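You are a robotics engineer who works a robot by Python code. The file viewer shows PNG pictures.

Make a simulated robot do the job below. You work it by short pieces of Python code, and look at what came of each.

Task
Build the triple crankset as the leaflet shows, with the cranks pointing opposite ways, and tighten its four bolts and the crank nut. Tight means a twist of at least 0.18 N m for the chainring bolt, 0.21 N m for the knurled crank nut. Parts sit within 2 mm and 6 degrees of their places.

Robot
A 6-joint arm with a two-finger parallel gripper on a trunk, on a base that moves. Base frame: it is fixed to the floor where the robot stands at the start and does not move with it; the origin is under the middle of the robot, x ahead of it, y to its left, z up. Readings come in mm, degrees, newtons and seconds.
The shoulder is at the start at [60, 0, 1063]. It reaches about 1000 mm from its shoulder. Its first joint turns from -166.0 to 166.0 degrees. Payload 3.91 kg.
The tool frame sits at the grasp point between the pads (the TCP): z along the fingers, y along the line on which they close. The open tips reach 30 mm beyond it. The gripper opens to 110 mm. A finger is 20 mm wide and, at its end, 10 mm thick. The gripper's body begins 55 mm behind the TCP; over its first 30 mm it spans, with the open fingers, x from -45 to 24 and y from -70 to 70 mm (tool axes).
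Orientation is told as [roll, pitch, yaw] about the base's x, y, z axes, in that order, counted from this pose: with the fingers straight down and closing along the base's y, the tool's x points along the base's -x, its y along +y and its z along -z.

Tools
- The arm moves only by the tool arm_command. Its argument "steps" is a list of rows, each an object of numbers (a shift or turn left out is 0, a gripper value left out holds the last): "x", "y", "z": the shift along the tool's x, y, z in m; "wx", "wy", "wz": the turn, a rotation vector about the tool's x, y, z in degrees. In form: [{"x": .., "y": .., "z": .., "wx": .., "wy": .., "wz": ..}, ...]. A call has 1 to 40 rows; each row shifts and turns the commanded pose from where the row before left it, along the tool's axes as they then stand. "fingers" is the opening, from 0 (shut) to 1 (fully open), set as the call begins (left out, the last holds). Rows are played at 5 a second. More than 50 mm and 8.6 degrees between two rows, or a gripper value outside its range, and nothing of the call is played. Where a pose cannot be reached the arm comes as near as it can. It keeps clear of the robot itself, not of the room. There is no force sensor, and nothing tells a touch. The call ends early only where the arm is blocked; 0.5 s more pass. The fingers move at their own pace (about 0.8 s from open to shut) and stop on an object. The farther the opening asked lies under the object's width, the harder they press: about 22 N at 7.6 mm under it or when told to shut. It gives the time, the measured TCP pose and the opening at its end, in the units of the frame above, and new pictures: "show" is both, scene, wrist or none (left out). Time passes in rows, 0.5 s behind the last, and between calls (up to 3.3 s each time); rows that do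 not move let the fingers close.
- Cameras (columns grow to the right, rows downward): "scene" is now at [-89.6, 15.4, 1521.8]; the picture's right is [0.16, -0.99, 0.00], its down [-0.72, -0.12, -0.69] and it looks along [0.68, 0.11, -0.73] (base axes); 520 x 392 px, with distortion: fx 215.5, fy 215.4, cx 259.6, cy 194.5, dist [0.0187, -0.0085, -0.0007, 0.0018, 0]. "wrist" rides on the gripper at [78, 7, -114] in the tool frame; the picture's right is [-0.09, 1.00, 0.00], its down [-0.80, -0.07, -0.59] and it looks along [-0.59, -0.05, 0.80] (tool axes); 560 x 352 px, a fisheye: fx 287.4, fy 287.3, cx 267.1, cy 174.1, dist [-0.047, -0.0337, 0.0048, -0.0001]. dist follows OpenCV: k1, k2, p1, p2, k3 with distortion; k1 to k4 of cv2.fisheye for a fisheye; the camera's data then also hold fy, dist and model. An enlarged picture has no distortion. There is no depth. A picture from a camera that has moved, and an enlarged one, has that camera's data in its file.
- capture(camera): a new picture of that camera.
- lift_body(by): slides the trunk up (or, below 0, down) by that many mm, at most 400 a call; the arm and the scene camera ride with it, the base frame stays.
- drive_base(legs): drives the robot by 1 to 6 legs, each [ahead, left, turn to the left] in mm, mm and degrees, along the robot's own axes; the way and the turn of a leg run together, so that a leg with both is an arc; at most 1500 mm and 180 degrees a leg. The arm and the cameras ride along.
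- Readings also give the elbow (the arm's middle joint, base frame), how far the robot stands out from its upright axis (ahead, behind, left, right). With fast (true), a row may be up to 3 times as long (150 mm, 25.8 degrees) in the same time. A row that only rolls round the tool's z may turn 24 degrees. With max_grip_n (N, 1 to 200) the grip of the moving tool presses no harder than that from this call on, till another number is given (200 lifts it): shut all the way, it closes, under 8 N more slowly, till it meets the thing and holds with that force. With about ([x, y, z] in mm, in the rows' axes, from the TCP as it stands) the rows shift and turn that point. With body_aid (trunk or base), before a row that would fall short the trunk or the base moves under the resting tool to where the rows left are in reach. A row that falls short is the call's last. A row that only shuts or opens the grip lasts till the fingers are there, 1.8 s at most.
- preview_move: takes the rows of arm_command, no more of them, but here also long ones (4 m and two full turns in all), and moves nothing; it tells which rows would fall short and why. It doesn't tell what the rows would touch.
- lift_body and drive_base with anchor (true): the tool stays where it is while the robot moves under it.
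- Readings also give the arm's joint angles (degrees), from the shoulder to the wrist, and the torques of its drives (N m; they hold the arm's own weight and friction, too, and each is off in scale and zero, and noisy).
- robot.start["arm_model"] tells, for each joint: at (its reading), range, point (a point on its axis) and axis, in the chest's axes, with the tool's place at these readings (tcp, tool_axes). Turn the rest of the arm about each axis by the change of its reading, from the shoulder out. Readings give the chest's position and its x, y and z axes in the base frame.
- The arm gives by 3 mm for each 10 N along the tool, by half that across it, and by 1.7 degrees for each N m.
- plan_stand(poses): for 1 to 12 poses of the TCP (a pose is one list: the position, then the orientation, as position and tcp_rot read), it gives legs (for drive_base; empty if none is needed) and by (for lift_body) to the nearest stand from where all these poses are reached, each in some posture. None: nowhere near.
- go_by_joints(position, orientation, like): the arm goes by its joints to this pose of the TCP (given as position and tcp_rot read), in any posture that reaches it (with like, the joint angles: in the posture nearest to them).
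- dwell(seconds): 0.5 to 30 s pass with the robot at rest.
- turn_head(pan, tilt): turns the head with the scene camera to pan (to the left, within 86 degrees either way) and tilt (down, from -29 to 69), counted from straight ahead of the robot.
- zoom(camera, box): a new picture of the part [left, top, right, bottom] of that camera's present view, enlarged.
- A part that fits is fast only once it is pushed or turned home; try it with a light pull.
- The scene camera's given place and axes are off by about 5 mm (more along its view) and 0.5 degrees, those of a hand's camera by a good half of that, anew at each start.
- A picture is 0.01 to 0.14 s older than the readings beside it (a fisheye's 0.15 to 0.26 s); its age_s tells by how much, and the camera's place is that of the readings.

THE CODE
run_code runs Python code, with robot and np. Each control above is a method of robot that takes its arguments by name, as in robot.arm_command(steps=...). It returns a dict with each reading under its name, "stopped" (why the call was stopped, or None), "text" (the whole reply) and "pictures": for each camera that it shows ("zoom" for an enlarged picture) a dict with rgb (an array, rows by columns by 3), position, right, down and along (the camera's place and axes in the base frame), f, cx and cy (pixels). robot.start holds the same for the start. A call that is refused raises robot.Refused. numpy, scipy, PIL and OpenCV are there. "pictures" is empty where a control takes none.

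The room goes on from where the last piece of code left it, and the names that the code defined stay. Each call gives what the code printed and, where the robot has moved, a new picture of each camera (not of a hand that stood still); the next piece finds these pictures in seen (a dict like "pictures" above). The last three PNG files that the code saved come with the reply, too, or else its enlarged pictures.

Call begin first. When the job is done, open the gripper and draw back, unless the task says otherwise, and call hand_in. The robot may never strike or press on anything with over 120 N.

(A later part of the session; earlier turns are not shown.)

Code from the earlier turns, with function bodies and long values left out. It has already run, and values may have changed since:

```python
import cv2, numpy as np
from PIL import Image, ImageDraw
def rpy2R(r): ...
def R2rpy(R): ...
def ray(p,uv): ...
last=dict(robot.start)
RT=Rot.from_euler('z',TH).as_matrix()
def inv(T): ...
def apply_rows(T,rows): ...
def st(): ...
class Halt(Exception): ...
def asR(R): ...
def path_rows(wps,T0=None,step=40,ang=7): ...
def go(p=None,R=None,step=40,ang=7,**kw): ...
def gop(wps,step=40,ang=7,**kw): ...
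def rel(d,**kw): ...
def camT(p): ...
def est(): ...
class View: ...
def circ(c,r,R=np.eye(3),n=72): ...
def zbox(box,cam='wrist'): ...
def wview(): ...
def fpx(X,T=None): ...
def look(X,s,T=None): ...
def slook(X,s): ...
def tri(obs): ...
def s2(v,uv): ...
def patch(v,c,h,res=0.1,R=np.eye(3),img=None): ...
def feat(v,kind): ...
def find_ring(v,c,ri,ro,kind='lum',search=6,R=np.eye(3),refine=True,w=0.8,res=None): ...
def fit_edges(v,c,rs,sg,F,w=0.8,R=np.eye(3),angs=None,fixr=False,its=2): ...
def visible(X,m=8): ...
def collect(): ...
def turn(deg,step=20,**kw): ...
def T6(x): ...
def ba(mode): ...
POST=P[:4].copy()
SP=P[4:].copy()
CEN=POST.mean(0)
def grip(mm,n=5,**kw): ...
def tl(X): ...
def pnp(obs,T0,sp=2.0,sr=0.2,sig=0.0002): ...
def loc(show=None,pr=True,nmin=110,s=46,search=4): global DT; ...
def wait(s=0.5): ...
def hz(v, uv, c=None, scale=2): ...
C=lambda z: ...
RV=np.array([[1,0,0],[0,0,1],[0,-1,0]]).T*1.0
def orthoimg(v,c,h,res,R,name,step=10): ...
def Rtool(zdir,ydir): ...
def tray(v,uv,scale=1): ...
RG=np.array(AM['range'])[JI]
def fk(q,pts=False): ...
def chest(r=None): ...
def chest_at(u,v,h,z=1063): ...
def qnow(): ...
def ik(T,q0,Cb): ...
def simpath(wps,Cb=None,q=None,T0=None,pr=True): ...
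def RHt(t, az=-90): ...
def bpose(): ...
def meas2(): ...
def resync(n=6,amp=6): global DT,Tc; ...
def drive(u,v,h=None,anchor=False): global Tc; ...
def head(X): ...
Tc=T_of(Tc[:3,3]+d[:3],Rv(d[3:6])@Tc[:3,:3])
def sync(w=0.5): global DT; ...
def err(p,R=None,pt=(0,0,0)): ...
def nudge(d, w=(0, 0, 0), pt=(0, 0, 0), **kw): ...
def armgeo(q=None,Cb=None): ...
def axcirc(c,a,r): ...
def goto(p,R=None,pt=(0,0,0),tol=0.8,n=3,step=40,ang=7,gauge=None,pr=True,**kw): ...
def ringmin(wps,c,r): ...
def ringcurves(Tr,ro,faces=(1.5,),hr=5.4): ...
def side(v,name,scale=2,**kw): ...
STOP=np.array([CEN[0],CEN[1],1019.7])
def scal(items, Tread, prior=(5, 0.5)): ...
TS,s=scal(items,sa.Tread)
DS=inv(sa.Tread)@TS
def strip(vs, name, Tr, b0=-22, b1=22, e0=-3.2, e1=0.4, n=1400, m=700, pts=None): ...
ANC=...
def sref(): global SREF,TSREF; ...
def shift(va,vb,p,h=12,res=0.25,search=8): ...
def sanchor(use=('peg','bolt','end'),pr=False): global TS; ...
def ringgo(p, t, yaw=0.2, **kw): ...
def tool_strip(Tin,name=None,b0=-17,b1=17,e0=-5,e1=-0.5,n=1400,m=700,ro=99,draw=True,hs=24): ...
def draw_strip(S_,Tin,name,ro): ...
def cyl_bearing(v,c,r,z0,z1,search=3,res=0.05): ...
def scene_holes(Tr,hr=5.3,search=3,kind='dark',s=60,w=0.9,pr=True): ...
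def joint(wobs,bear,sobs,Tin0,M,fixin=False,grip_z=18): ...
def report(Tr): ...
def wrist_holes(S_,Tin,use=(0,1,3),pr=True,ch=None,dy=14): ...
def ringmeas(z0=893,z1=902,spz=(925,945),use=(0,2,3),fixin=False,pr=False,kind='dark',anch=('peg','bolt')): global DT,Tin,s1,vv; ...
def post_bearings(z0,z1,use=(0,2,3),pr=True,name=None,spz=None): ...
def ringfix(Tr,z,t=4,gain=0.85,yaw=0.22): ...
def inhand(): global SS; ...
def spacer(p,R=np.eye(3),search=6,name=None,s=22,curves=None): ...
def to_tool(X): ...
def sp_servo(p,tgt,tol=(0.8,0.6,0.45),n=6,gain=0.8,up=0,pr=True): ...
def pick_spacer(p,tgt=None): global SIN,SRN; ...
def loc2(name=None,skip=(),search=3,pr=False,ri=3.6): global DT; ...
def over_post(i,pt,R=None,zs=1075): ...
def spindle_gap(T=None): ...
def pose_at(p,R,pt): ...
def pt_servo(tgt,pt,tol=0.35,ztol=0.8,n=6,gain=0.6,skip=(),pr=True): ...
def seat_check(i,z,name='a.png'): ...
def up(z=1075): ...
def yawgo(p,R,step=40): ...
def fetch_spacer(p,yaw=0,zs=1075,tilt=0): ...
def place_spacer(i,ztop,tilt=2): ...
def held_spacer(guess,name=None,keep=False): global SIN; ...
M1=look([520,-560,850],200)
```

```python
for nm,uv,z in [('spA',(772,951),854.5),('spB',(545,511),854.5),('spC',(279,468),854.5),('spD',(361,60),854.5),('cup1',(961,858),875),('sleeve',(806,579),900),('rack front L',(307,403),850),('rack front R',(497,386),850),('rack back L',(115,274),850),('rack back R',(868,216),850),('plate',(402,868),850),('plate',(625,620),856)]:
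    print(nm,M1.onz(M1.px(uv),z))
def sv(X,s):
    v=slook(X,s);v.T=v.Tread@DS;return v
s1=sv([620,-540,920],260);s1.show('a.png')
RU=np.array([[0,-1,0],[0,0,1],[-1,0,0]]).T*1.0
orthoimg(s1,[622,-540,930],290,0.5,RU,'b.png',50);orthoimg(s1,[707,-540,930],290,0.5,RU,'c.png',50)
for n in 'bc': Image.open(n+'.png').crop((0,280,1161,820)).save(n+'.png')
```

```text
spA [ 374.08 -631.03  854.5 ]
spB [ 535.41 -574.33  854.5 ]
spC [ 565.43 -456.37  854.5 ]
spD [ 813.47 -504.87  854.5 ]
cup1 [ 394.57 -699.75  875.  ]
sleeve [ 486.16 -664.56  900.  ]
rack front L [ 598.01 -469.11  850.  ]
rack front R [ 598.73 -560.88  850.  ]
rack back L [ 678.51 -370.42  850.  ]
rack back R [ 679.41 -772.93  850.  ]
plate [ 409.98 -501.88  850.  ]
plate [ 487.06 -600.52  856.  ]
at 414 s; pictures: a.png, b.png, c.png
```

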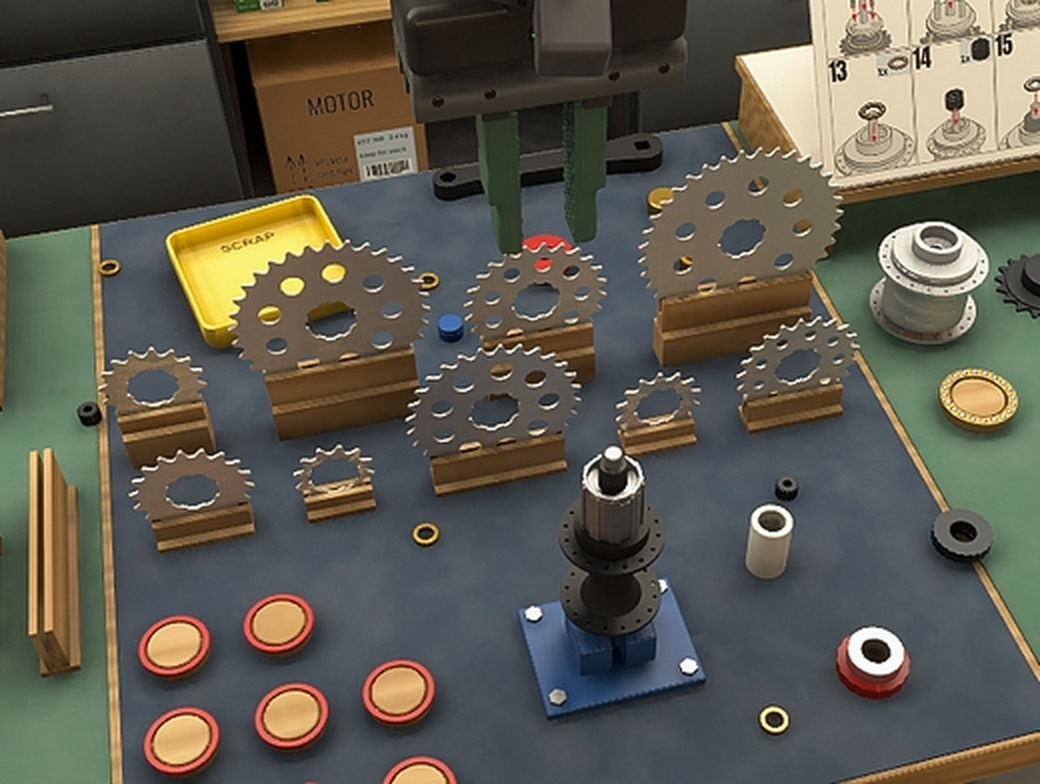

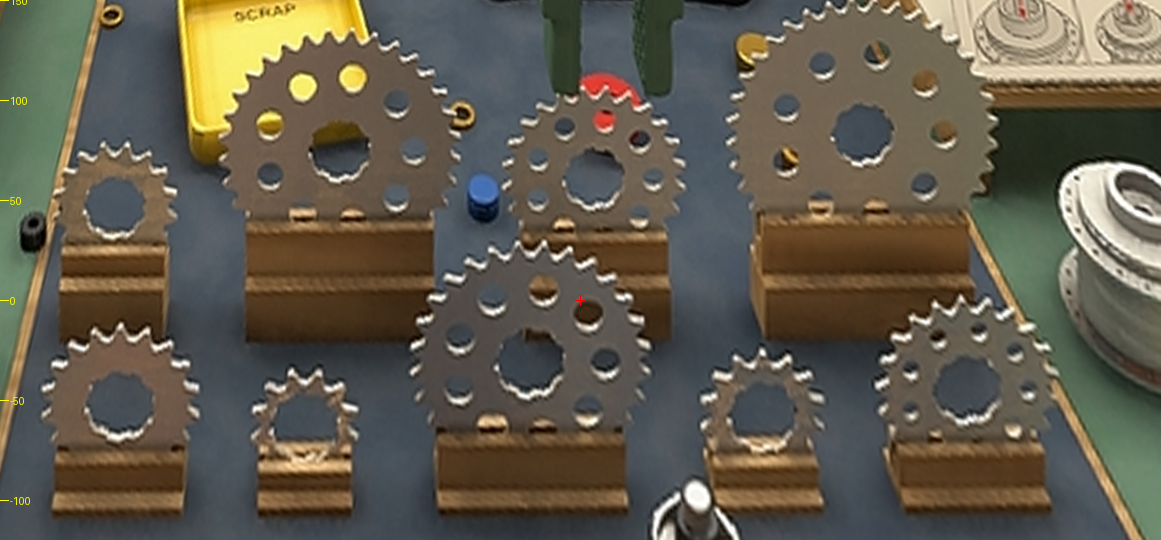

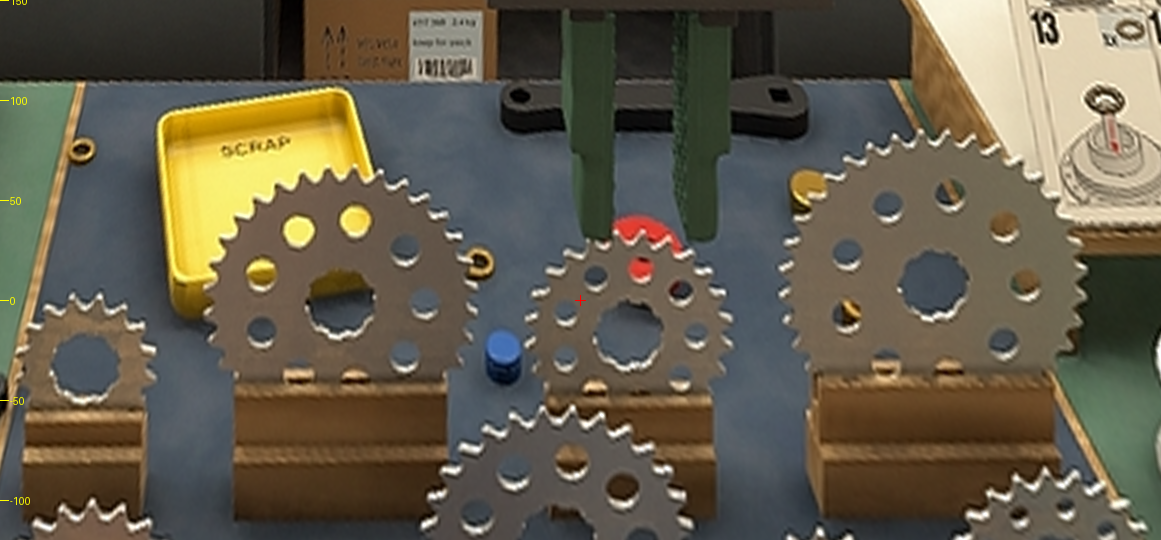

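```python
print(tri([s2(M1,(563,625)),s2(s1,(612,455))]),tri([s2(M1,(806,579)),s2(s1,(771,518))]),tri([s2(M1,(961,858)),s2(s1,(876,652))]))
go([600,-330,1230],[0,-20,0]);grip(110);sync();st()
M2=look([880,-260,950],200);M2.show('a.png')
s2v=sv([880,-200,950],260);s2v.show('b.png')
```

```text
(array([ 449.37, -549.48, 1033.03]), array([1.3, 1.3])) (array([ 485.89, -663.39,  900.9 ]), array([0.79, 0.79])) (array([ 394.6 , -700.8 ,  869.94]), array([1.01, 1.01]))
t420 cmd [ 600. -330. 1230.] [ -0. -20.   0.] | meas-cmd [-1.11 -2.8  -3.  ] [-0.09 -0.2   0.07] gap 109.8 J [55.6, 23.8, 0.0, 74.6, 2.1, 61.4, -6.7]
at 420 s; pictures: scene, wrist, a.png, b.png
```

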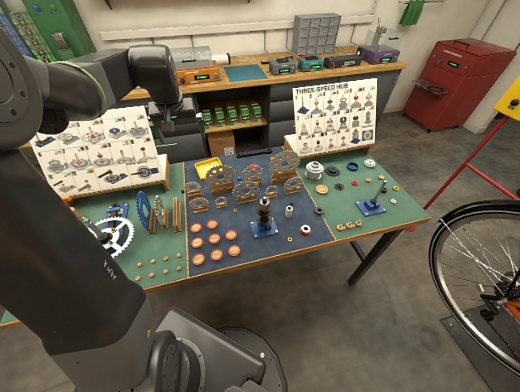

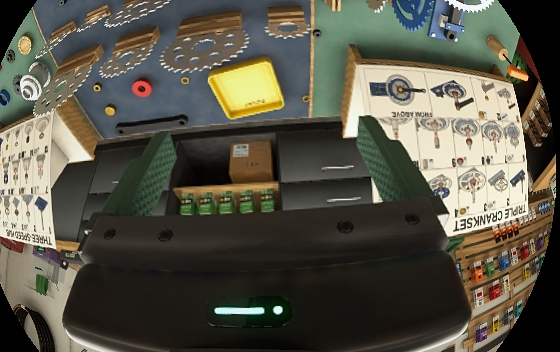

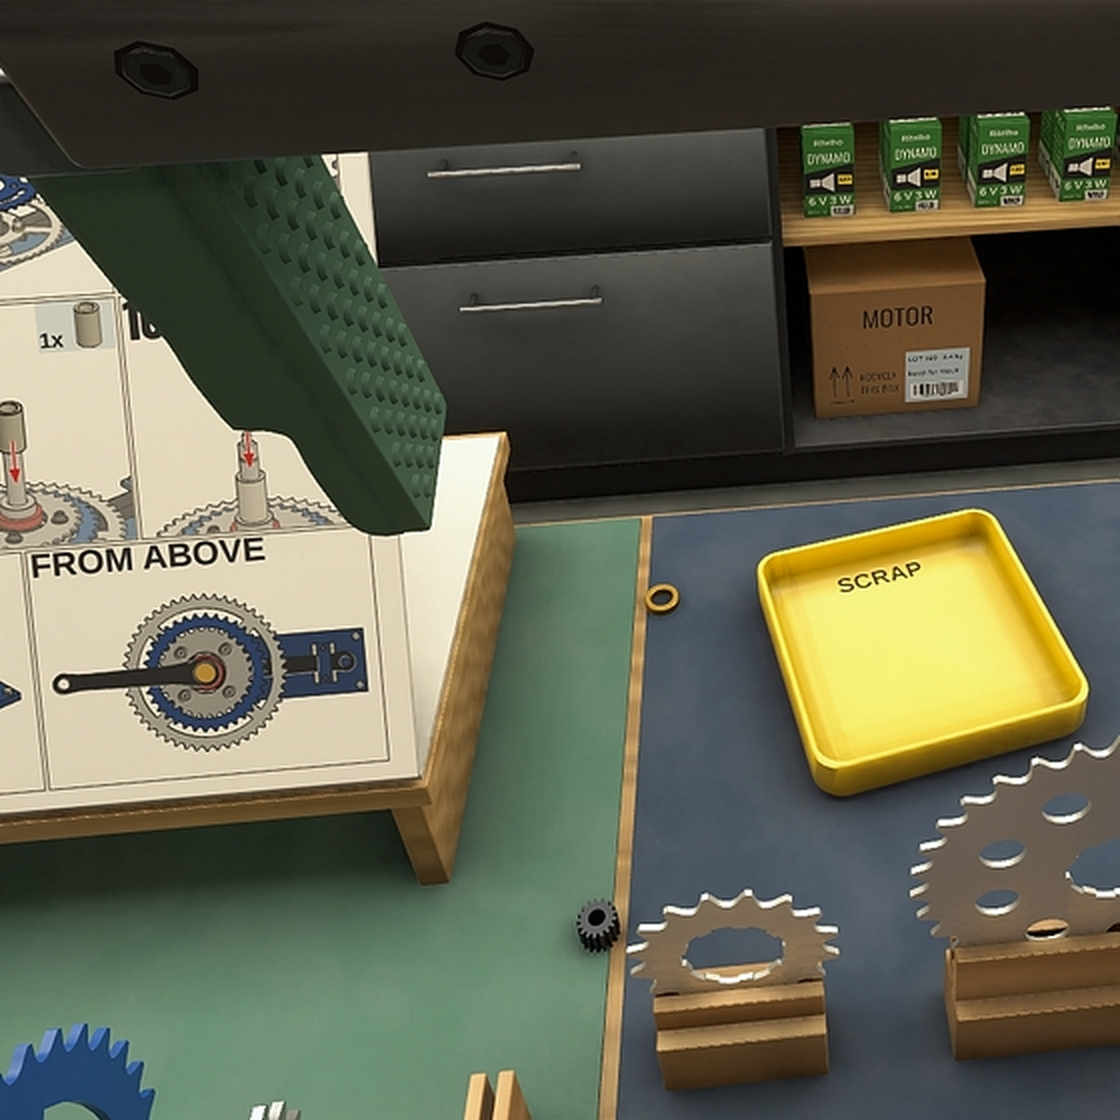

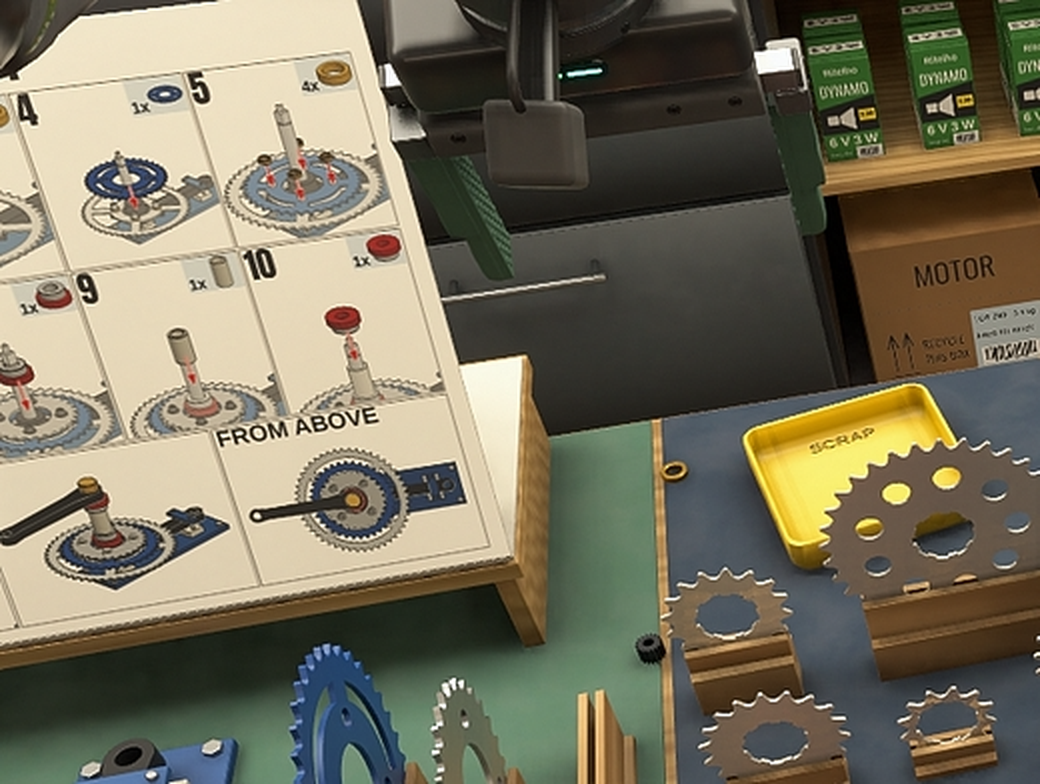

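```python
print(M2.onz(M2.px((448,882)),850),M2.onz(M2.px((662,598)),854.5),[M2.onz(M2.px(a),870).round() for a in [(757,555),(980,508),(1090,690),(820,770)]],M2.onz(M2.px((597,917)),862))
for uv in [(515,556),(352,0),(527,356)]: print(s2v.onplane(s2v.px(uv),[0,-178,0],np.array([0,1.,0])))
ps=seen['scene'];Vs=View(ps,'scene');Vs.T=Vs.Tread@DS
def sp(uv,p0,n):
    d=RT.T@ray(ps,uv);d=Vs.T[:3,:3]@Vs.Tread[:3,:3].T@d;o=Vs.T[:3,3];return o+d*np.dot(np.array(p0)-o,n)/np.dot(d,n)
print('right leaflet',sp((297,157),[0,0,850],[0,0,1]),sp((294,91),[0,-815,0],[0,1,0]),sp((297,152),[0,-815,0],[0,1,0]))
wv=wview()
for nm,uv,z in [('cup2',(142,88),870),('nut',(110,110),866),('spD',(183,89),854.5),('blue',(186,67),865),('crank sq',(122,127),866),('crank ped',(184,119),866)]: print(nm,wv.onz(uv,z))
def boxpts(lo,hi,s=8):
    g=[np.linspace(a,b,max(2,int((b-a)/s)+1)) for a,b in zip(lo,hi)];P_=np.stack(np.meshgrid(*g,indexing='ij'),-1).reshape(-1,3)
    return P_[((P_==lo)|(P_==hi)).any(1)]
def cylpts(c,r,z0,z1): return np.vstack([circ([c[0],c[1],z],r,n=max(8,int(r))) for z in np.linspace(z0,z1,max(2,int((z1-z0)/6)))]+[circ([c[0],c[1],z1],r/2,n=8)])
def discpts(c,r,R): return np.vstack([circ(c,q,R,n=int(q*1.5)+4) for q in np.arange(r,0,-10)])
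OB={}
for i,(u,v,top,R_) in enumerate([(610,-310,932,40),(610,-403,909,28),(610,-515,974,60),(610,-631,920,32),(610,-733,947,46),(691,-293,950,36),(691,-420,1014,68),(691,-564,982,52),(691,-717,1032,76)]):
    OB['spr%d'%i]=np.vstack([discpts([u,v,top-R_],R_,RU),boxpts([u-13,v-R_*.8,850],[u+13,v+R_*.8,top-R_*1.55])])
OB['hub']=np.vstack([cylpts([449,-550],31,880,975),cylpts([449,-550],19,975,1015),cylpts([449,-550],7,1015,1035),boxpts([410,-601,850],[488,-501,860]),boxpts([430,-575,850],[470,-527,885])])
OB['sleeve']=cylpts([486,-664],13.5,850,901);OB['cup1']=cylpts([394.6,-700.5],22,850,871)
OB['tray']=boxpts([775,-455,850],[935,-300,872]);OB['gears']=np.vstack([cylpts([742,-246],8,850,864),cylpts([540,-697],8,850,864),cylpts([757,-512],9,850,866)])
def leaf(v0,v1):
    t=np.linspace(0,1,45)[:,None,None];vv=np.linspace(v0,v1,55)[None,:,None]
    B=(np.array([755,0,905])*(1-t)+np.array([905,0,1200])*t+vv*np.array([0,1,0])).reshape(-1,3);return np.vstack([B,boxpts([755,v0,850],[975,v1,912],12)])
OB['leafL']=leaf(-180,235);OB['leafR']=leaf(-1230,-805)
OB['blue']=discpts([592,-121,931],76,RV);OB['small']=discpts([592,-171,915],60,RV);OB['racks']=np.vstack([boxpts([519,-234,850],[668,-210,905]),boxpts([535,-134,850],[650,-110,892]),boxpts([547,-183,850],[640,-160,884])])
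OB['spindle']=cylpts(CEN,8.5,905,1020);OB['key']=np.vstack([cylpts([701,177],16,850,915),boxpts([690,132,915],[712,222,1005])])
def clearance(T,gap=26,q=None,Cb=None,skip=(),arm=True):
    Cb=chest() if Cb is None else Cb;Ti=inv(T);h=gap/2;out={}
    boxes=[([-24,-max(54.5,h+15),-112],[24,max(54.5,h+15),-56]),([-45,-18,-105],[-24,18,-56]),([-10,h,-56],[10,h+15,10]),([-10,-h-15,-56],[10,-h,10]),([-10,h,10],[10,h+10,30]),([-10,-h-10,10],[10,-h,30]),([30,-5,-150],[70,22,-112]),([68,-8,-148],[110,26,-102])]
    caps=[((T@[0,0,-125,1])[:3],(T@[0,0,-205,1])[:3],40)]
    if arm:
        q,e=ik(T,qnow() if q is None else q,Cb);g=armgeo(q,Cb);wc,ax=g[4]
        caps+=[(wc,wc+ax*60,45),(wc+ax*55,g[3][0],50),(g[3][0],g[2][0],58)]
    for k,Pw in OB.items():
        if k in skip: continue
        Q=Pw@Ti[:3,:3].T+Ti[:3,3];m=min(np.linalg.norm(np.maximum(np.maximum(np.array(lo)-Q,Q-np.array(hi)),0),axis=1).min() for lo,hi in boxes)
        for a,b,r_ in caps:
            t=np.clip((Pw-a)@(b-a)/np.dot(b-a,b-a),0,1);m=min(m,np.linalg.norm(Pw-a-t[:,None]*(b-a),axis=1).min()-r_)
        out[k]=round(float(m))
    o=sorted(out.items(),key=lambda a:a[1])[:3]
    return (o,q.round(),round(e,1),round(min((q-RG[:,0]).min(),(RG[:,1]-q).min()))) if arm else o
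SPS={'A':[374,-631,854.5],'B':[535.4,-574.3,854.5],'C':[565.4,-456.4,854.5]}
for k,p in SPS.items():
    for yaw in (-90,-45,0,45,90): print(k,yaw,clearance(pose_at(p,rpy2R([0,0,yaw]),[3,0,26]),q=[70,50,70,0,50,-20-yaw]))
```

```text
[ 760.05 -179.49  850.  ] [ 896.28 -260.12  854.5 ] [array([ 905., -309.,  870.]), array([ 926., -426.,  870.]), array([ 810., -453.,  870.]), array([ 782., -332.,  870.])] [ 733.46 -242.83  862.  ]
[ 775.9  -178.    908.25]
[ 911.27 -178.   1176.61]
[ 975.79 -178.    905.6 ]
right leaflet [ 844.54 -842.2   850.  ] [ 920.41 -815.   1168.12] [ 798.42 -815.    920.92]
cup2 [ 803.15 -593.44  870.  ]
nut [ 848.65 -703.25  866.  ]
spD [ 836.72 -513.66  854.5 ]
blue [ 775.23 -488.19  865.  ]
crank sq [ 910.48 -698.82  866.  ]
crank ped [ 913.94 -532.14  866.  ]
A -90 ([('hub', 20), ('cup1', 35), ('sleeve', 57)], array([96., 55., 85.,  0., 39., 44.]), np.float64(0.0), 63)
A -45 ([('hub', 20), ('cup1', 29), ('sleeve', 64)], array([95., 56., 85.,  0., 39., -1.]), np.float64(0.0), 62)
A 0 ([('hub', 19), ('cup1', 20), ('sleeve', 63)], array([ 95.,  55.,  85.,   0.,  39., -46.]), np.float64(0.0), 63)
A 45 ([('hub', 18), ('cup1', 23), ('sleeve', 55)], array([ 95.,  55.,  86.,   0.,  39., -90.]), np.float64(0.0), 63)
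A 90 ([('hub', 19), ('cup1', 41), ('sleeve', 58)], array([  95.,   55.,   86.,    0.,   39., -136.]), np.float64(0.0), 36)
B -90 ([('hub', 2), ('spr2', 20), ('spr3', 32)], array([81., 61., 70.,  0., 49., 59.]), np.float64(0.0), 57)
B -45 ([('hub', 9), ('spr2', 17), ('spr3', 40)], array([80., 61., 70.,  0., 49., 14.]), np.float64(0.0), 57)
B 0 ([('hub', 0), ('spr2', 27), ('spr3', 40)], array([ 80.,  61.,  70.,   0.,  49., -31.]), np.float64(0.0), 57)
B 45 ([('hub', 2), ('spr2', 28), ('spr3', 34)], array([ 80.,  61.,  70.,   0.,  48., -75.]), np.float64(0.0), 57)
B 90 ([('hub', 1), ('spr2', 20), ('spr3', 35)], array([  80.,   61.,   71.,    0.,   48., -120.]), np.float64(0.0), 52)
C -90 ([('spr2', 0), ('spr1', 25), ('hub', 60)], array([69., 58., 78., -0., 44., 71.]), np.float64(0.0), 60)
C -45 ([('spr2', 0), ('spr1', 17), ('hub', 61)], array([68., 58., 77., -0., 44., 26.]), np.float64(0.0), 60)
C 0 ([('spr2', 0), ('spr1', 19), ('hub', 56)], array([ 68.,  58.,  77.,  -0.,  44., -19.]), np.float64(0.0), 60)
C 45 ([('spr2', 0), ('hub', 13), ('spr1', 33)], array([ 68.,  58.,  78.,  -0.,  44., -63.]), np.float64(0.0), 60)
C 90 ([('spr2', 0), ('spr1', 19), ('hub', 60)], array([  68.,   58.,   78.,   -0.,   44., -108.]), np.float64(0.0), 60)
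at 420 s; pictures: none, as the robot has not moved
```

```python
def sp_tgt(tilt):
    # spacer top centre in the tool frame, with the low finger corner 0.4 mm above the mat
    t=np.radians(abs(tilt));sx=3.0 if tilt==0 else -np.sign(tilt)*6.0
    h=4.1-(10-abs(sx))*np.sin(t);return np.array([sx,0,30-h/np.cos(t)])
def search(p,tilts,Cb=None,yaws=range(-180,180,15),n=6,tg=sp_tgt,gap=26,skip=(),q1=70):
    res=[]
    for t in tilts:
        for yaw in yaws:
            T=pose_at(p,rpy2R([0,t,yaw]),tg(t));o=clearance(T,gap,arm=False,skip=skip)
            if o[0][1]<8: continue
            j6=((-20-yaw)+180)%360-180
            o,q,e,m=clearance(T,gap,q=[q1,55,65,0,50,j6],Cb=Cb,skip=skip)
            if e<1 and m>5 and abs(q[4])>14: res.append((o[0][1],t,yaw,o,q))
    res.sort(key=lambda a:-a[0])
    for r_ in res[:n]: print('  ',r_[1:])
for k in 'ABC':
    print(k);search(SPS[k],[0]);search(SPS[k],[8],n=3)
```

```text
A
   (0, -180, [('hub', 21), ('cup1', 22), ('sleeve', 81)], array([ 96.,  55.,  86.,   0.,  39., 134.]))
   (0, -165, [('hub', 21), ('cup1', 23), ('sleeve', 74)], array([ 96.,  55.,  86.,   0.,  39., 119.]))
   (0, -75, [('hub', 21), ('cup1', 39), ('sleeve', 56)], array([96., 56., 85.,  0., 39., 29.]))
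   (0, -60, [('hub', 21), ('cup1', 36), ('sleeve', 61)], array([96., 56., 85.,  0., 39., 14.]))
   (0, 165, [('hub', 21), ('cup1', 24), ('sleeve', 81)], array([ 96.,  55.,  86.,   0.,  39., 149.]))
   (0, -90, [('hub', 20), ('cup1', 35), ('sleeve', 57)], array([96., 55., 85.,  0., 39., 44.]))
   (8, -165, [('cup1', 23), ('hub', 26), ('sleeve', 78)], array([ 98.,  55.,  85.,  12.,  37., 107.]))
   (8, -60, [('hub', 22), ('cup1', 42), ('sleeve', 58)], array([96., 57., 80.,  3., 50., 12.]))
   (8, -45, [('hub', 21), ('cup1', 35), ('sleeve', 59)], array([95., 57., 81., -0., 50., -1.]))
B
   (0, -60, [('hub', 13), ('spr2', 14), ('spr3', 41)], array([81., 61., 70.,  0., 49., 29.]))
   (0, 30, [('hub', 11), ('spr2', 24), ('spr3', 32)], array([ 80.,  61.,  70.,   0.,  48., -60.]))
   (0, 165, [('hub', 11), ('spr2', 38), ('sleeve', 47)], array([ 80.,  61.,  71.,   0.,  48., 164.]))
   (0, -165, [('hub', 10), ('spr2', 15), ('spr3', 44)], array([ 81.,  61.,  71.,   0.,  48., 134.]))
   (0, -45, [('hub', 9), ('spr2', 17), ('spr3', 40)], array([80., 61., 70.,  0., 49., 14.]))
   (0, 135, [('hub', 9), ('spr2', 21), ('sleeve', 47)], array([  80.,   61.,   71.,    0.,   48., -166.]))
   (8, 30, [('hub', 15), ('spr2', 20), ('spr3', 29)], array([ 78.,  62.,  69.,  -9.,  53., -53.]))
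   (8, -60, [('spr2', 13), ('hub', 16), ('spr3', 38)], array([82., 63., 64.,  4., 59., 26.]))
   (8, -45, [('spr2', 13), ('hub', 17), ('spr3', 35)], array([81., 64., 64.,  2., 60., 12.]))
C
   (0, -180, [('spr6', 19), ('spr2', 24), ('spr1', 25)], array([ 68.,  58.,  78.,  -0.,  43., 161.]))
   (0, -165, [('spr2', 10), ('spr6', 16), ('spr1', 32)], array([ 69.,  58.,  78.,  -0.,  43., 146.]))
   (0, 135, [('spr2', 8), ('spr1', 17), ('spr7', 46)], array([  68.,   58.,   78.,   -0.,   43., -153.]))
   (8, -180, [('spr2', 16), ('spr1', 18), ('spr6', 29)], array([ 69.,  56.,  82.,   5.,  34., 157.]))
   (8, 150, [('spr1', 16), ('spr2', 18), ('spr6', 45)], array([  68.,   56.,   84.,   -3.,   32., -166.]))
   (8, 135, [('spr2', 14), ('spr1', 17), ('spr7', 59)], array([  67.,   57.,   84.,   -7.,   32., -147.]))
at 420 s; pictures: none, as the robot has not moved
```

```python
def pathclear(wps,gap=None,skip=(),T0=None,q=None,Cb=None):
    gap=last['finger_gap'] if gap is None else gap;T=(Tc if T0 is None else T0).copy();q=qnow() if q is None else q;best=(999,);mm=999;me=0
    for rw in path_rows(wps,T,step=30,ang=12):
        T=apply_rows(T,[rw]);o,q,e,m=clearance(T,gap,q=q,skip=skip,Cb=Cb);mm=min(mm,m);me=max(me,e)
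        if o[0][1]<best[0]: best=(o[0][1],o[0][0],T[:3,3].round())
    return best,mm,me,q
def sgo(wps,minc=10,skip=(),step=40,ang=8.5,**kw):
    b,mm,me,q=pathclear(wps,skip=skip);print('path clear',b,'joint margin',mm,'ik',me)
    if b[0]<minc or mm<2 or me>1: raise Halt('path')
    return gop(wps,step=step,ang=ang,**kw)
def yawwps(p,R,y1=None):
    y0=R2rpy(Tc[:3,:3])[2];R=asR(R);y1=R2rpy(R)[2] if y1 is None else y1;p0=Tc[:3,3].copy();p=np.array(p,float)
    n=int(abs(y1-y0)//100)
    return [(p0+(p-p0)*(k+1)/(n+1),[0,0,y0+(y1-y0)*(k+1)/(n+1)]) for k in range(n)]+[(p,R)]
def pick_spacer(p,tgt):
    global SIN,SRN
    p,_=sp_servo(np.array(p,float),tgt,tol=(1.2,1.2,1.2),up=6,n=3,pr=False)
    p,_=sp_servo(p,tgt)
    SRN=est()[:3,:3].T.copy();SIN=np.array(tgt,float)
    grip(0,6);wait()
    rel([0,0,6],step=3);rel([0,0,24],step=12);sync()
    return held_spacer(tgt,'h.png')
def fetch_spacer(p,yaw=0,zs=1130,tilt=0,minc=10):
    up(zs);R=rpy2R([0,tilt,yaw]);tgt=sp_tgt(tilt);p=np.array(p,float);q=p-R@tgt
    grip(26,2);sgo(yawwps([q[0],q[1],zs],R,yaw));sync()
    c,c2,rs,inf,v=spacer(p,search=8,name='s.png');print('from above',c,inf)
    if inf['n']>110: p[:2]=c[:2]
    q=p-R@tgt+np.r_[(Tc[:3,3]-est()[:3,3])[:2]*0.5,0]
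    sgo([(q+[0,0,30],R)],minc=minc,step=20);print(clearance(pose_at(p,R,tgt)))
    pick_spacer(p,tgt)
fetch_spacer(SPS['A'],-60);st()
```

```text
path clear (84, 'hub', array([ 408., -590., 1144.])) joint margin 44 ik 0
from above [ 374.44 -631.88  854.5 ] {'rms': 0.023, 'n': 179}
path clear (19, 'hub', array([ 378., -633.,  910.])) joint margin 48 ik 0
([('hub', 21), ('cup1', 35), ('sleeve', 60)], array([95., 55., 85.,  0., 39., 14.]), np.float64(0.0), 63)
  spacer [ 374.51 -630.05  854.83] err [ 0.29 -0.31  5.85] 178
  spacer [ 373.72 -630.03  854.49] err [-0.81  0.77 -0.39] 180
  spacer [ 373.53 -629.62  854.91] err [ 0.4  -0.23 -0.47] 178
  spacer [ 373.55 -629.69  854.7 ] err [ 0.33 -0.24 -0.21] 179
held [ 3.02 -0.1  25.83] [8.   5.89] {'rms': 0.011, 'n': 169} good True gap 15.5
t439 cmd [ 377.1  -630.86  910.56] [  0.   0. -60.] | meas-cmd [-1.64 -2.16 -1.06] [ 0.05 -0.09 -0.3 ] gap 15.5 J [95.2, 52.2, 0.0, 85.1, 0.1, 42.6, 14.6]
at 439 s; pictures: scene, wrist, s.png, h.png
```

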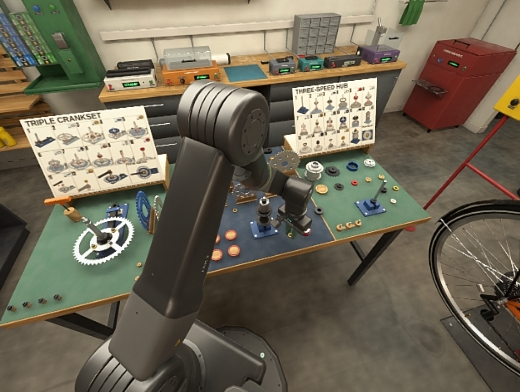

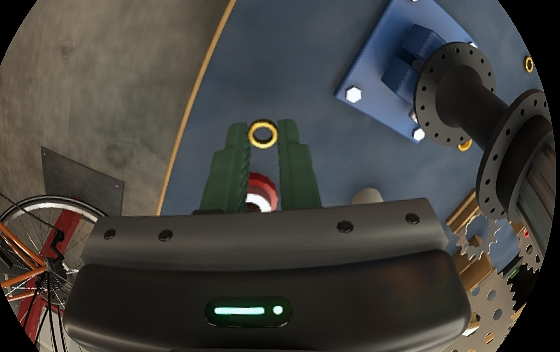

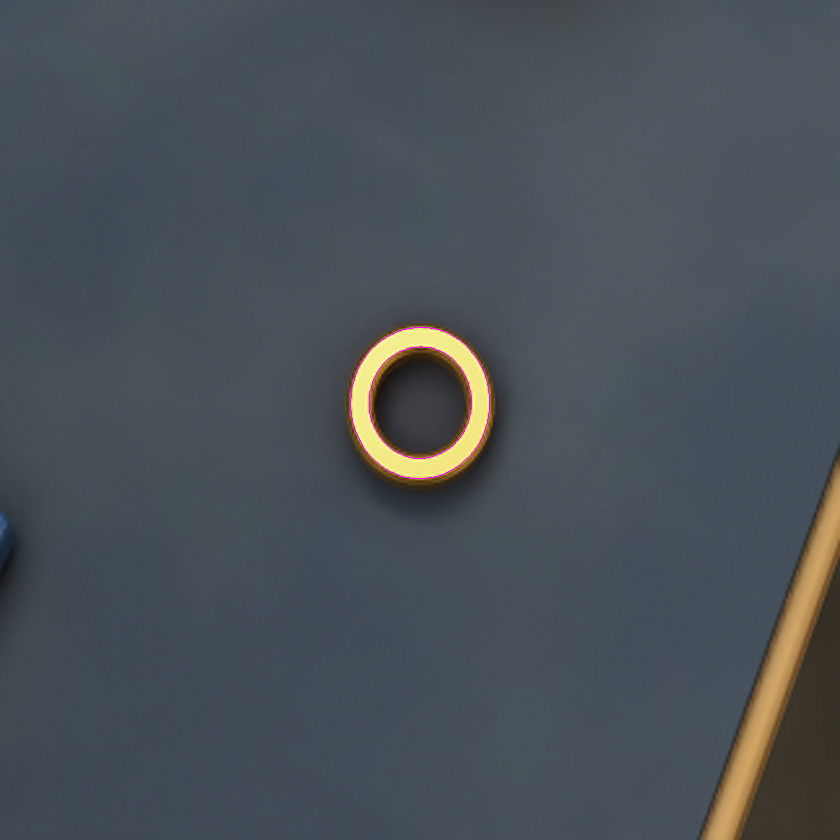

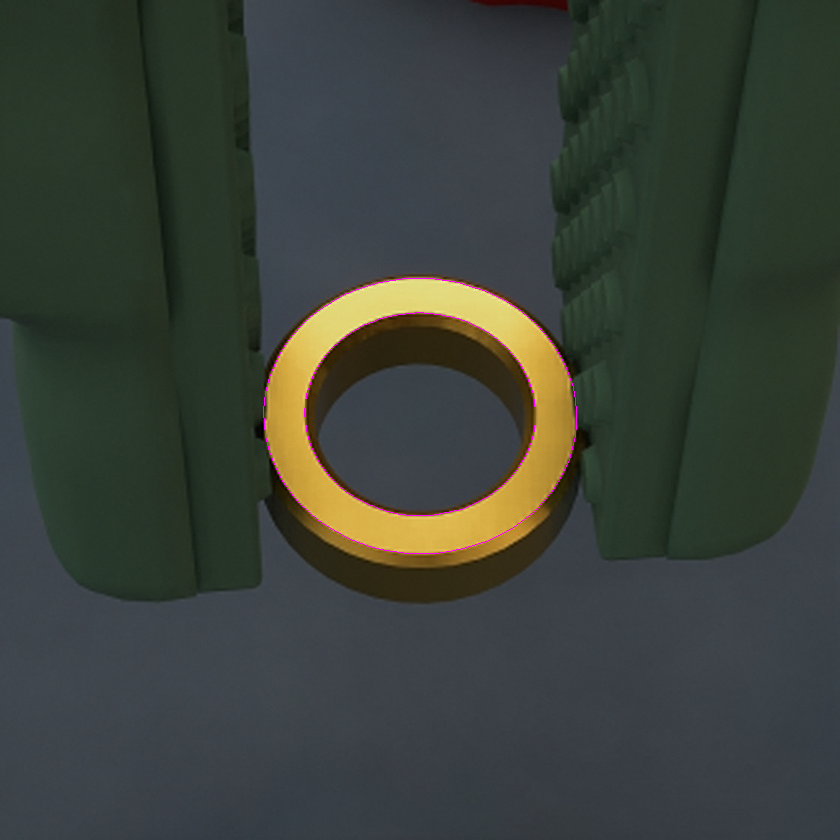

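```python
sgo([([377,-631,1150],None),([440,-350,1200],[0,0,-60])],step=30)
drive(15,100,60);resync();head(CEN);held_spacer(SIN,'h.png');st()
place_spacer(1,897.5);st()
```

```text
path clear (28, 'hub', array([ 377., -631.,  940.])) joint margin 39 ik 0
base [ 23.76 103.67  59.8 ] None
resync [ 0.53  0.22  0.53  0.1  -0.05  0.02] sd [0.56 0.76 0.45 0.05 0.06 0.16]
held [ 2.97 -0.1  25.88] [7.99 5.89] {'rms': 0.013, 'n': 155} good True gap 15.5
t455 cmd [ 448.03   88.47 1197.48] [  0.09   0.09 -50.14] | meas-cmd [-0.58  1.69 -0.78] [ 0.08 -0.08 -0.26] gap 15.5 J [59.6, 14.2, 0.0, 90.3, 0.2, 75.4, 50.4]
gap 9.705822251794695
  n 2 e0.1 err [  0.63  -0.04 -11.42]
  n 2 e0.0 err [ 0.59  0.17 -0.32]
  n 2 e0.2 err [-0.22  0.68  0.17]
  n 2 e0.1 err [ 0.    0.19 -0.3 ]
[-0.3   0.72 -0.54]
held [ 3.12 -0.   26.32] [8.33 5.51] {'rms': 0.05, 'n': 86} good False gap 15.5
[ 0.46  0.51 -4.54]
held [ 2.83 -0.09 26.08] [7.98 5.88] {'rms': 0.015, 'n': 96} good False gap 15.5
seat [ 0.24 -0.01  0.  ] z by size 897.7 [8.   5.89] {'rms': 0.017, 'n': 123}
t476 cmd [497.67  -2.3  989.99] [   0.    2. -153.] | meas-cmd [-0.75 -2.1  -1.79] [-0.13  0.04  0.1 ] gap 22.6 J [71.7, 38.9, 0.0, 94.0, 1.5, 45.5, 140.0]
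at 477 s; pictures: scene, wrist, h.png, a.png
```

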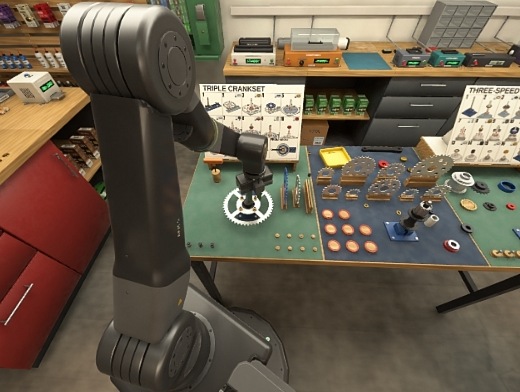

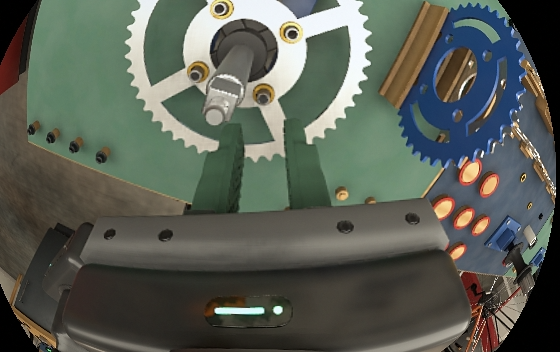

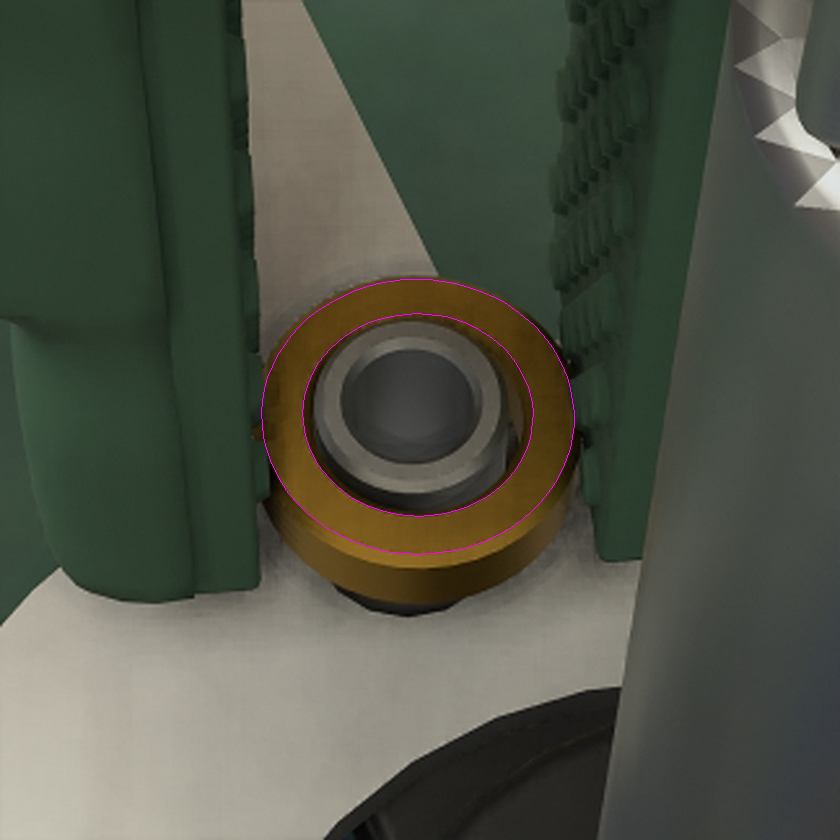

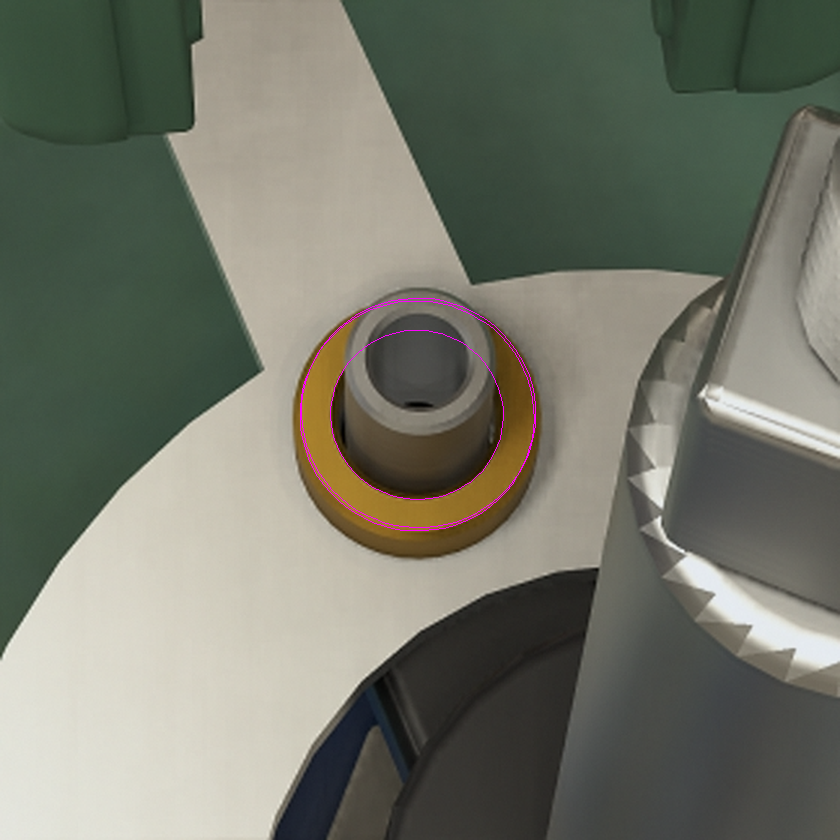

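```python
up(1140);sgo(yawwps([590,20,1140],rpy2R([0,-15,-90])));grip(110);sync()
def rack_ring(c0,name,kind,faces_v,ro):
    v=look(c0,55);F=feat(v,kind);obs=[]
    orthoimg(v,[c0[0],faces_v,c0[2]],60,0.12,RV,name)
    return v
RB=rack_ring([592,-121,935],'a.png','RB',-119.5,75)
def scene_cal(use_posts=(0,1,2,3)):
    global TS,DS
    sa=sv(CEN,60);items=[]
    for i in use_posts:
        p=POST[i];c,inf=find_ring(sa,p,3.55,4.55,'min',search=3,w=0.6);print(c-p,inf)
        if inf['n']>100: items.append((p,sa.rc(sa.proj(c))))
    for k in ('peg','bolt'):
        v=sv(np.mean(ANC[k],0),65)
        for p in ANC[k]:
            d,c=shift(SREF[k],v,p)
            if c>0.85: items.append((np.array(p,float),v.rc(v.proj(np.array(p,float)+np.r_[d,0]))));print(k,d)
    TS,s=scal(items,sa.T,(1.0,0.12));print(len(items),s.x,'res %.1f'%np.abs(s.fun[:-6]).max());sref();sa.T=TS;sa.show('b.png',pts=list(POST)+[STOP])
go([480,-100,1200],[0,0,0]);wait()
```

```text
path clear (88, 'spindle', array([ 544.,    9., 1140.])) joint margin 39 ik 0
at 486 s; pictures: scene, wrist, a.png
```

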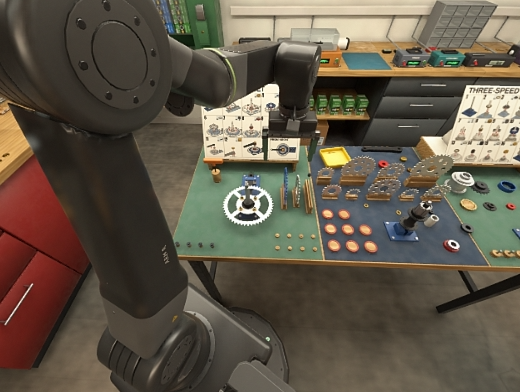

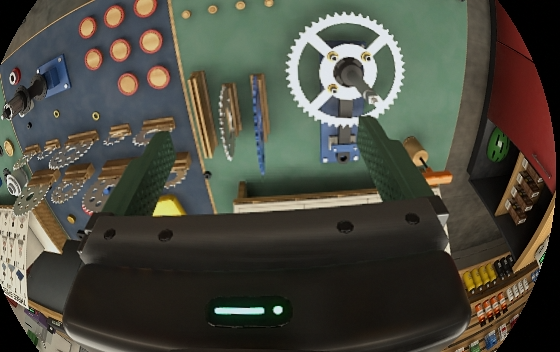

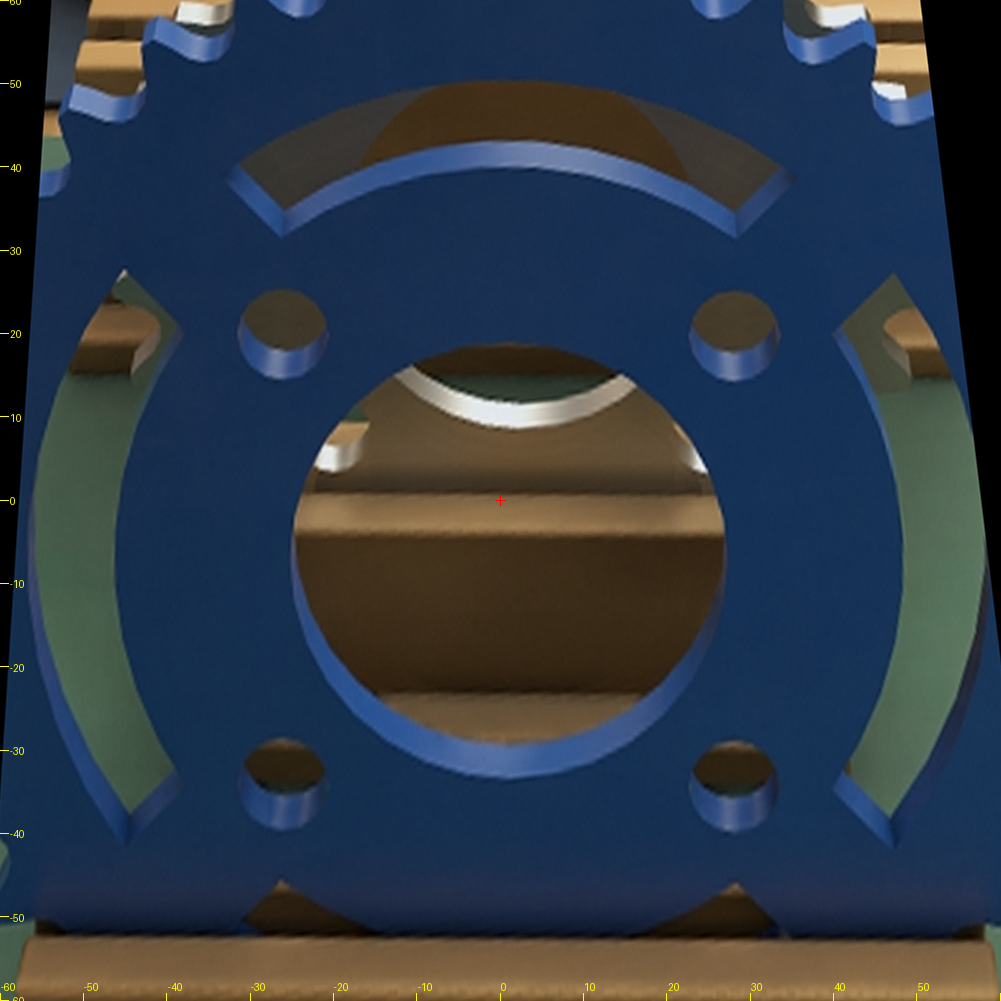

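```python
go([470,190,1200],[0,0,0]);wait();scene_cal()
```

```text
[-0.07  0.04  0.  ] {'score': 75.87348937988281, 'rms': 0.077, 'n': 128, 'r': array([4.44, 3.58])}
[-0.05  0.01  0.  ] {'score': 88.67817687988281, 'rms': 0.083, 'n': 128, 'r': array([4.51, 3.58])}
[0.07 0.05 0.  ] {'score': 82.8779067993164, 'rms': 0.101, 'n': 111, 'r': array([4.55, 3.55])}
[ 0.09 -0.01  0.  ] {'score': 87.27543640136719, 'rms': 0.084, 'n': 139, 'r': array([4.58, 3.54])}
peg [0.18 0.09]
peg [0.12 0.09]
peg [0.1  0.08]
peg [0.19 0.11]
bolt [-0.21  0.11]
bolt [-0.2   0.08]
bolt [-0.18  0.05]
11 [ 0.16 -0.43  0.02  0.04  0.01 -0.02] res 1.8
at 489 s; pictures: scene, wrist, b.png
```

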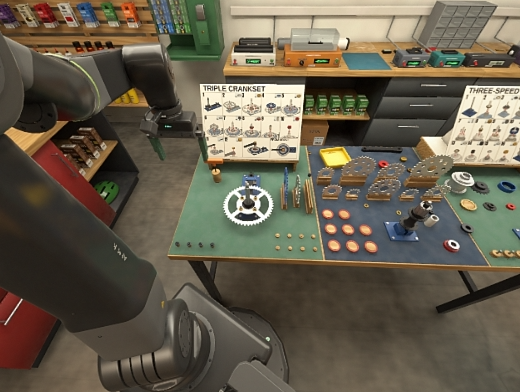

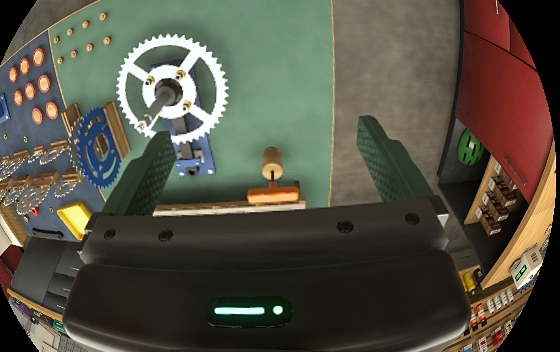

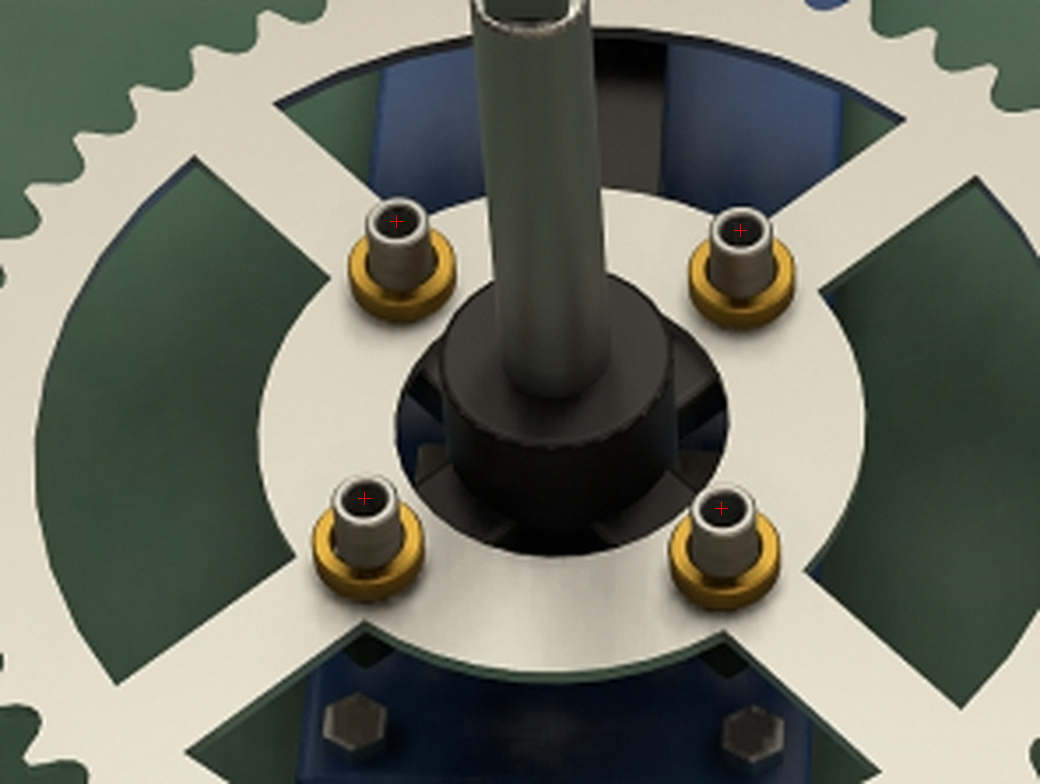

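```python
grip(26,2)
sgo([([593,-119,1130],[0,0,0]),([593,-119,1050],None)]);sync()
goto([593,-118.5,1017.5],[0,0,0],step=8,n=2);st()
v=look([593,-119,1000],35);v.show('a.png',curves=[circ([593,-119+s,930.2],75,RV,200) for s in(-1.5,1.5)],pts=[tl([10,0,30]),tl([10,0,12])])
```

```text
path clear (17, 'blue', array([ 593., -119., 1050.])) joint margin 37 ik 0
goto err [ 0.9  -0.07 -1.01] [ 0.07  0.12 -0.06] n 2
t498 cmd [ 590.87 -119.11 1017.78] [-0.  0.  0.] | meas-cmd [0.4  1.42 1.02] [-0.1 -0.1  0.1] gap 26.5 J [80.2, 49.8, 0.0, 66.3, 0.0, 63.6, -20.5]
at 498 s; pictures: scene, wrist, a.png
```

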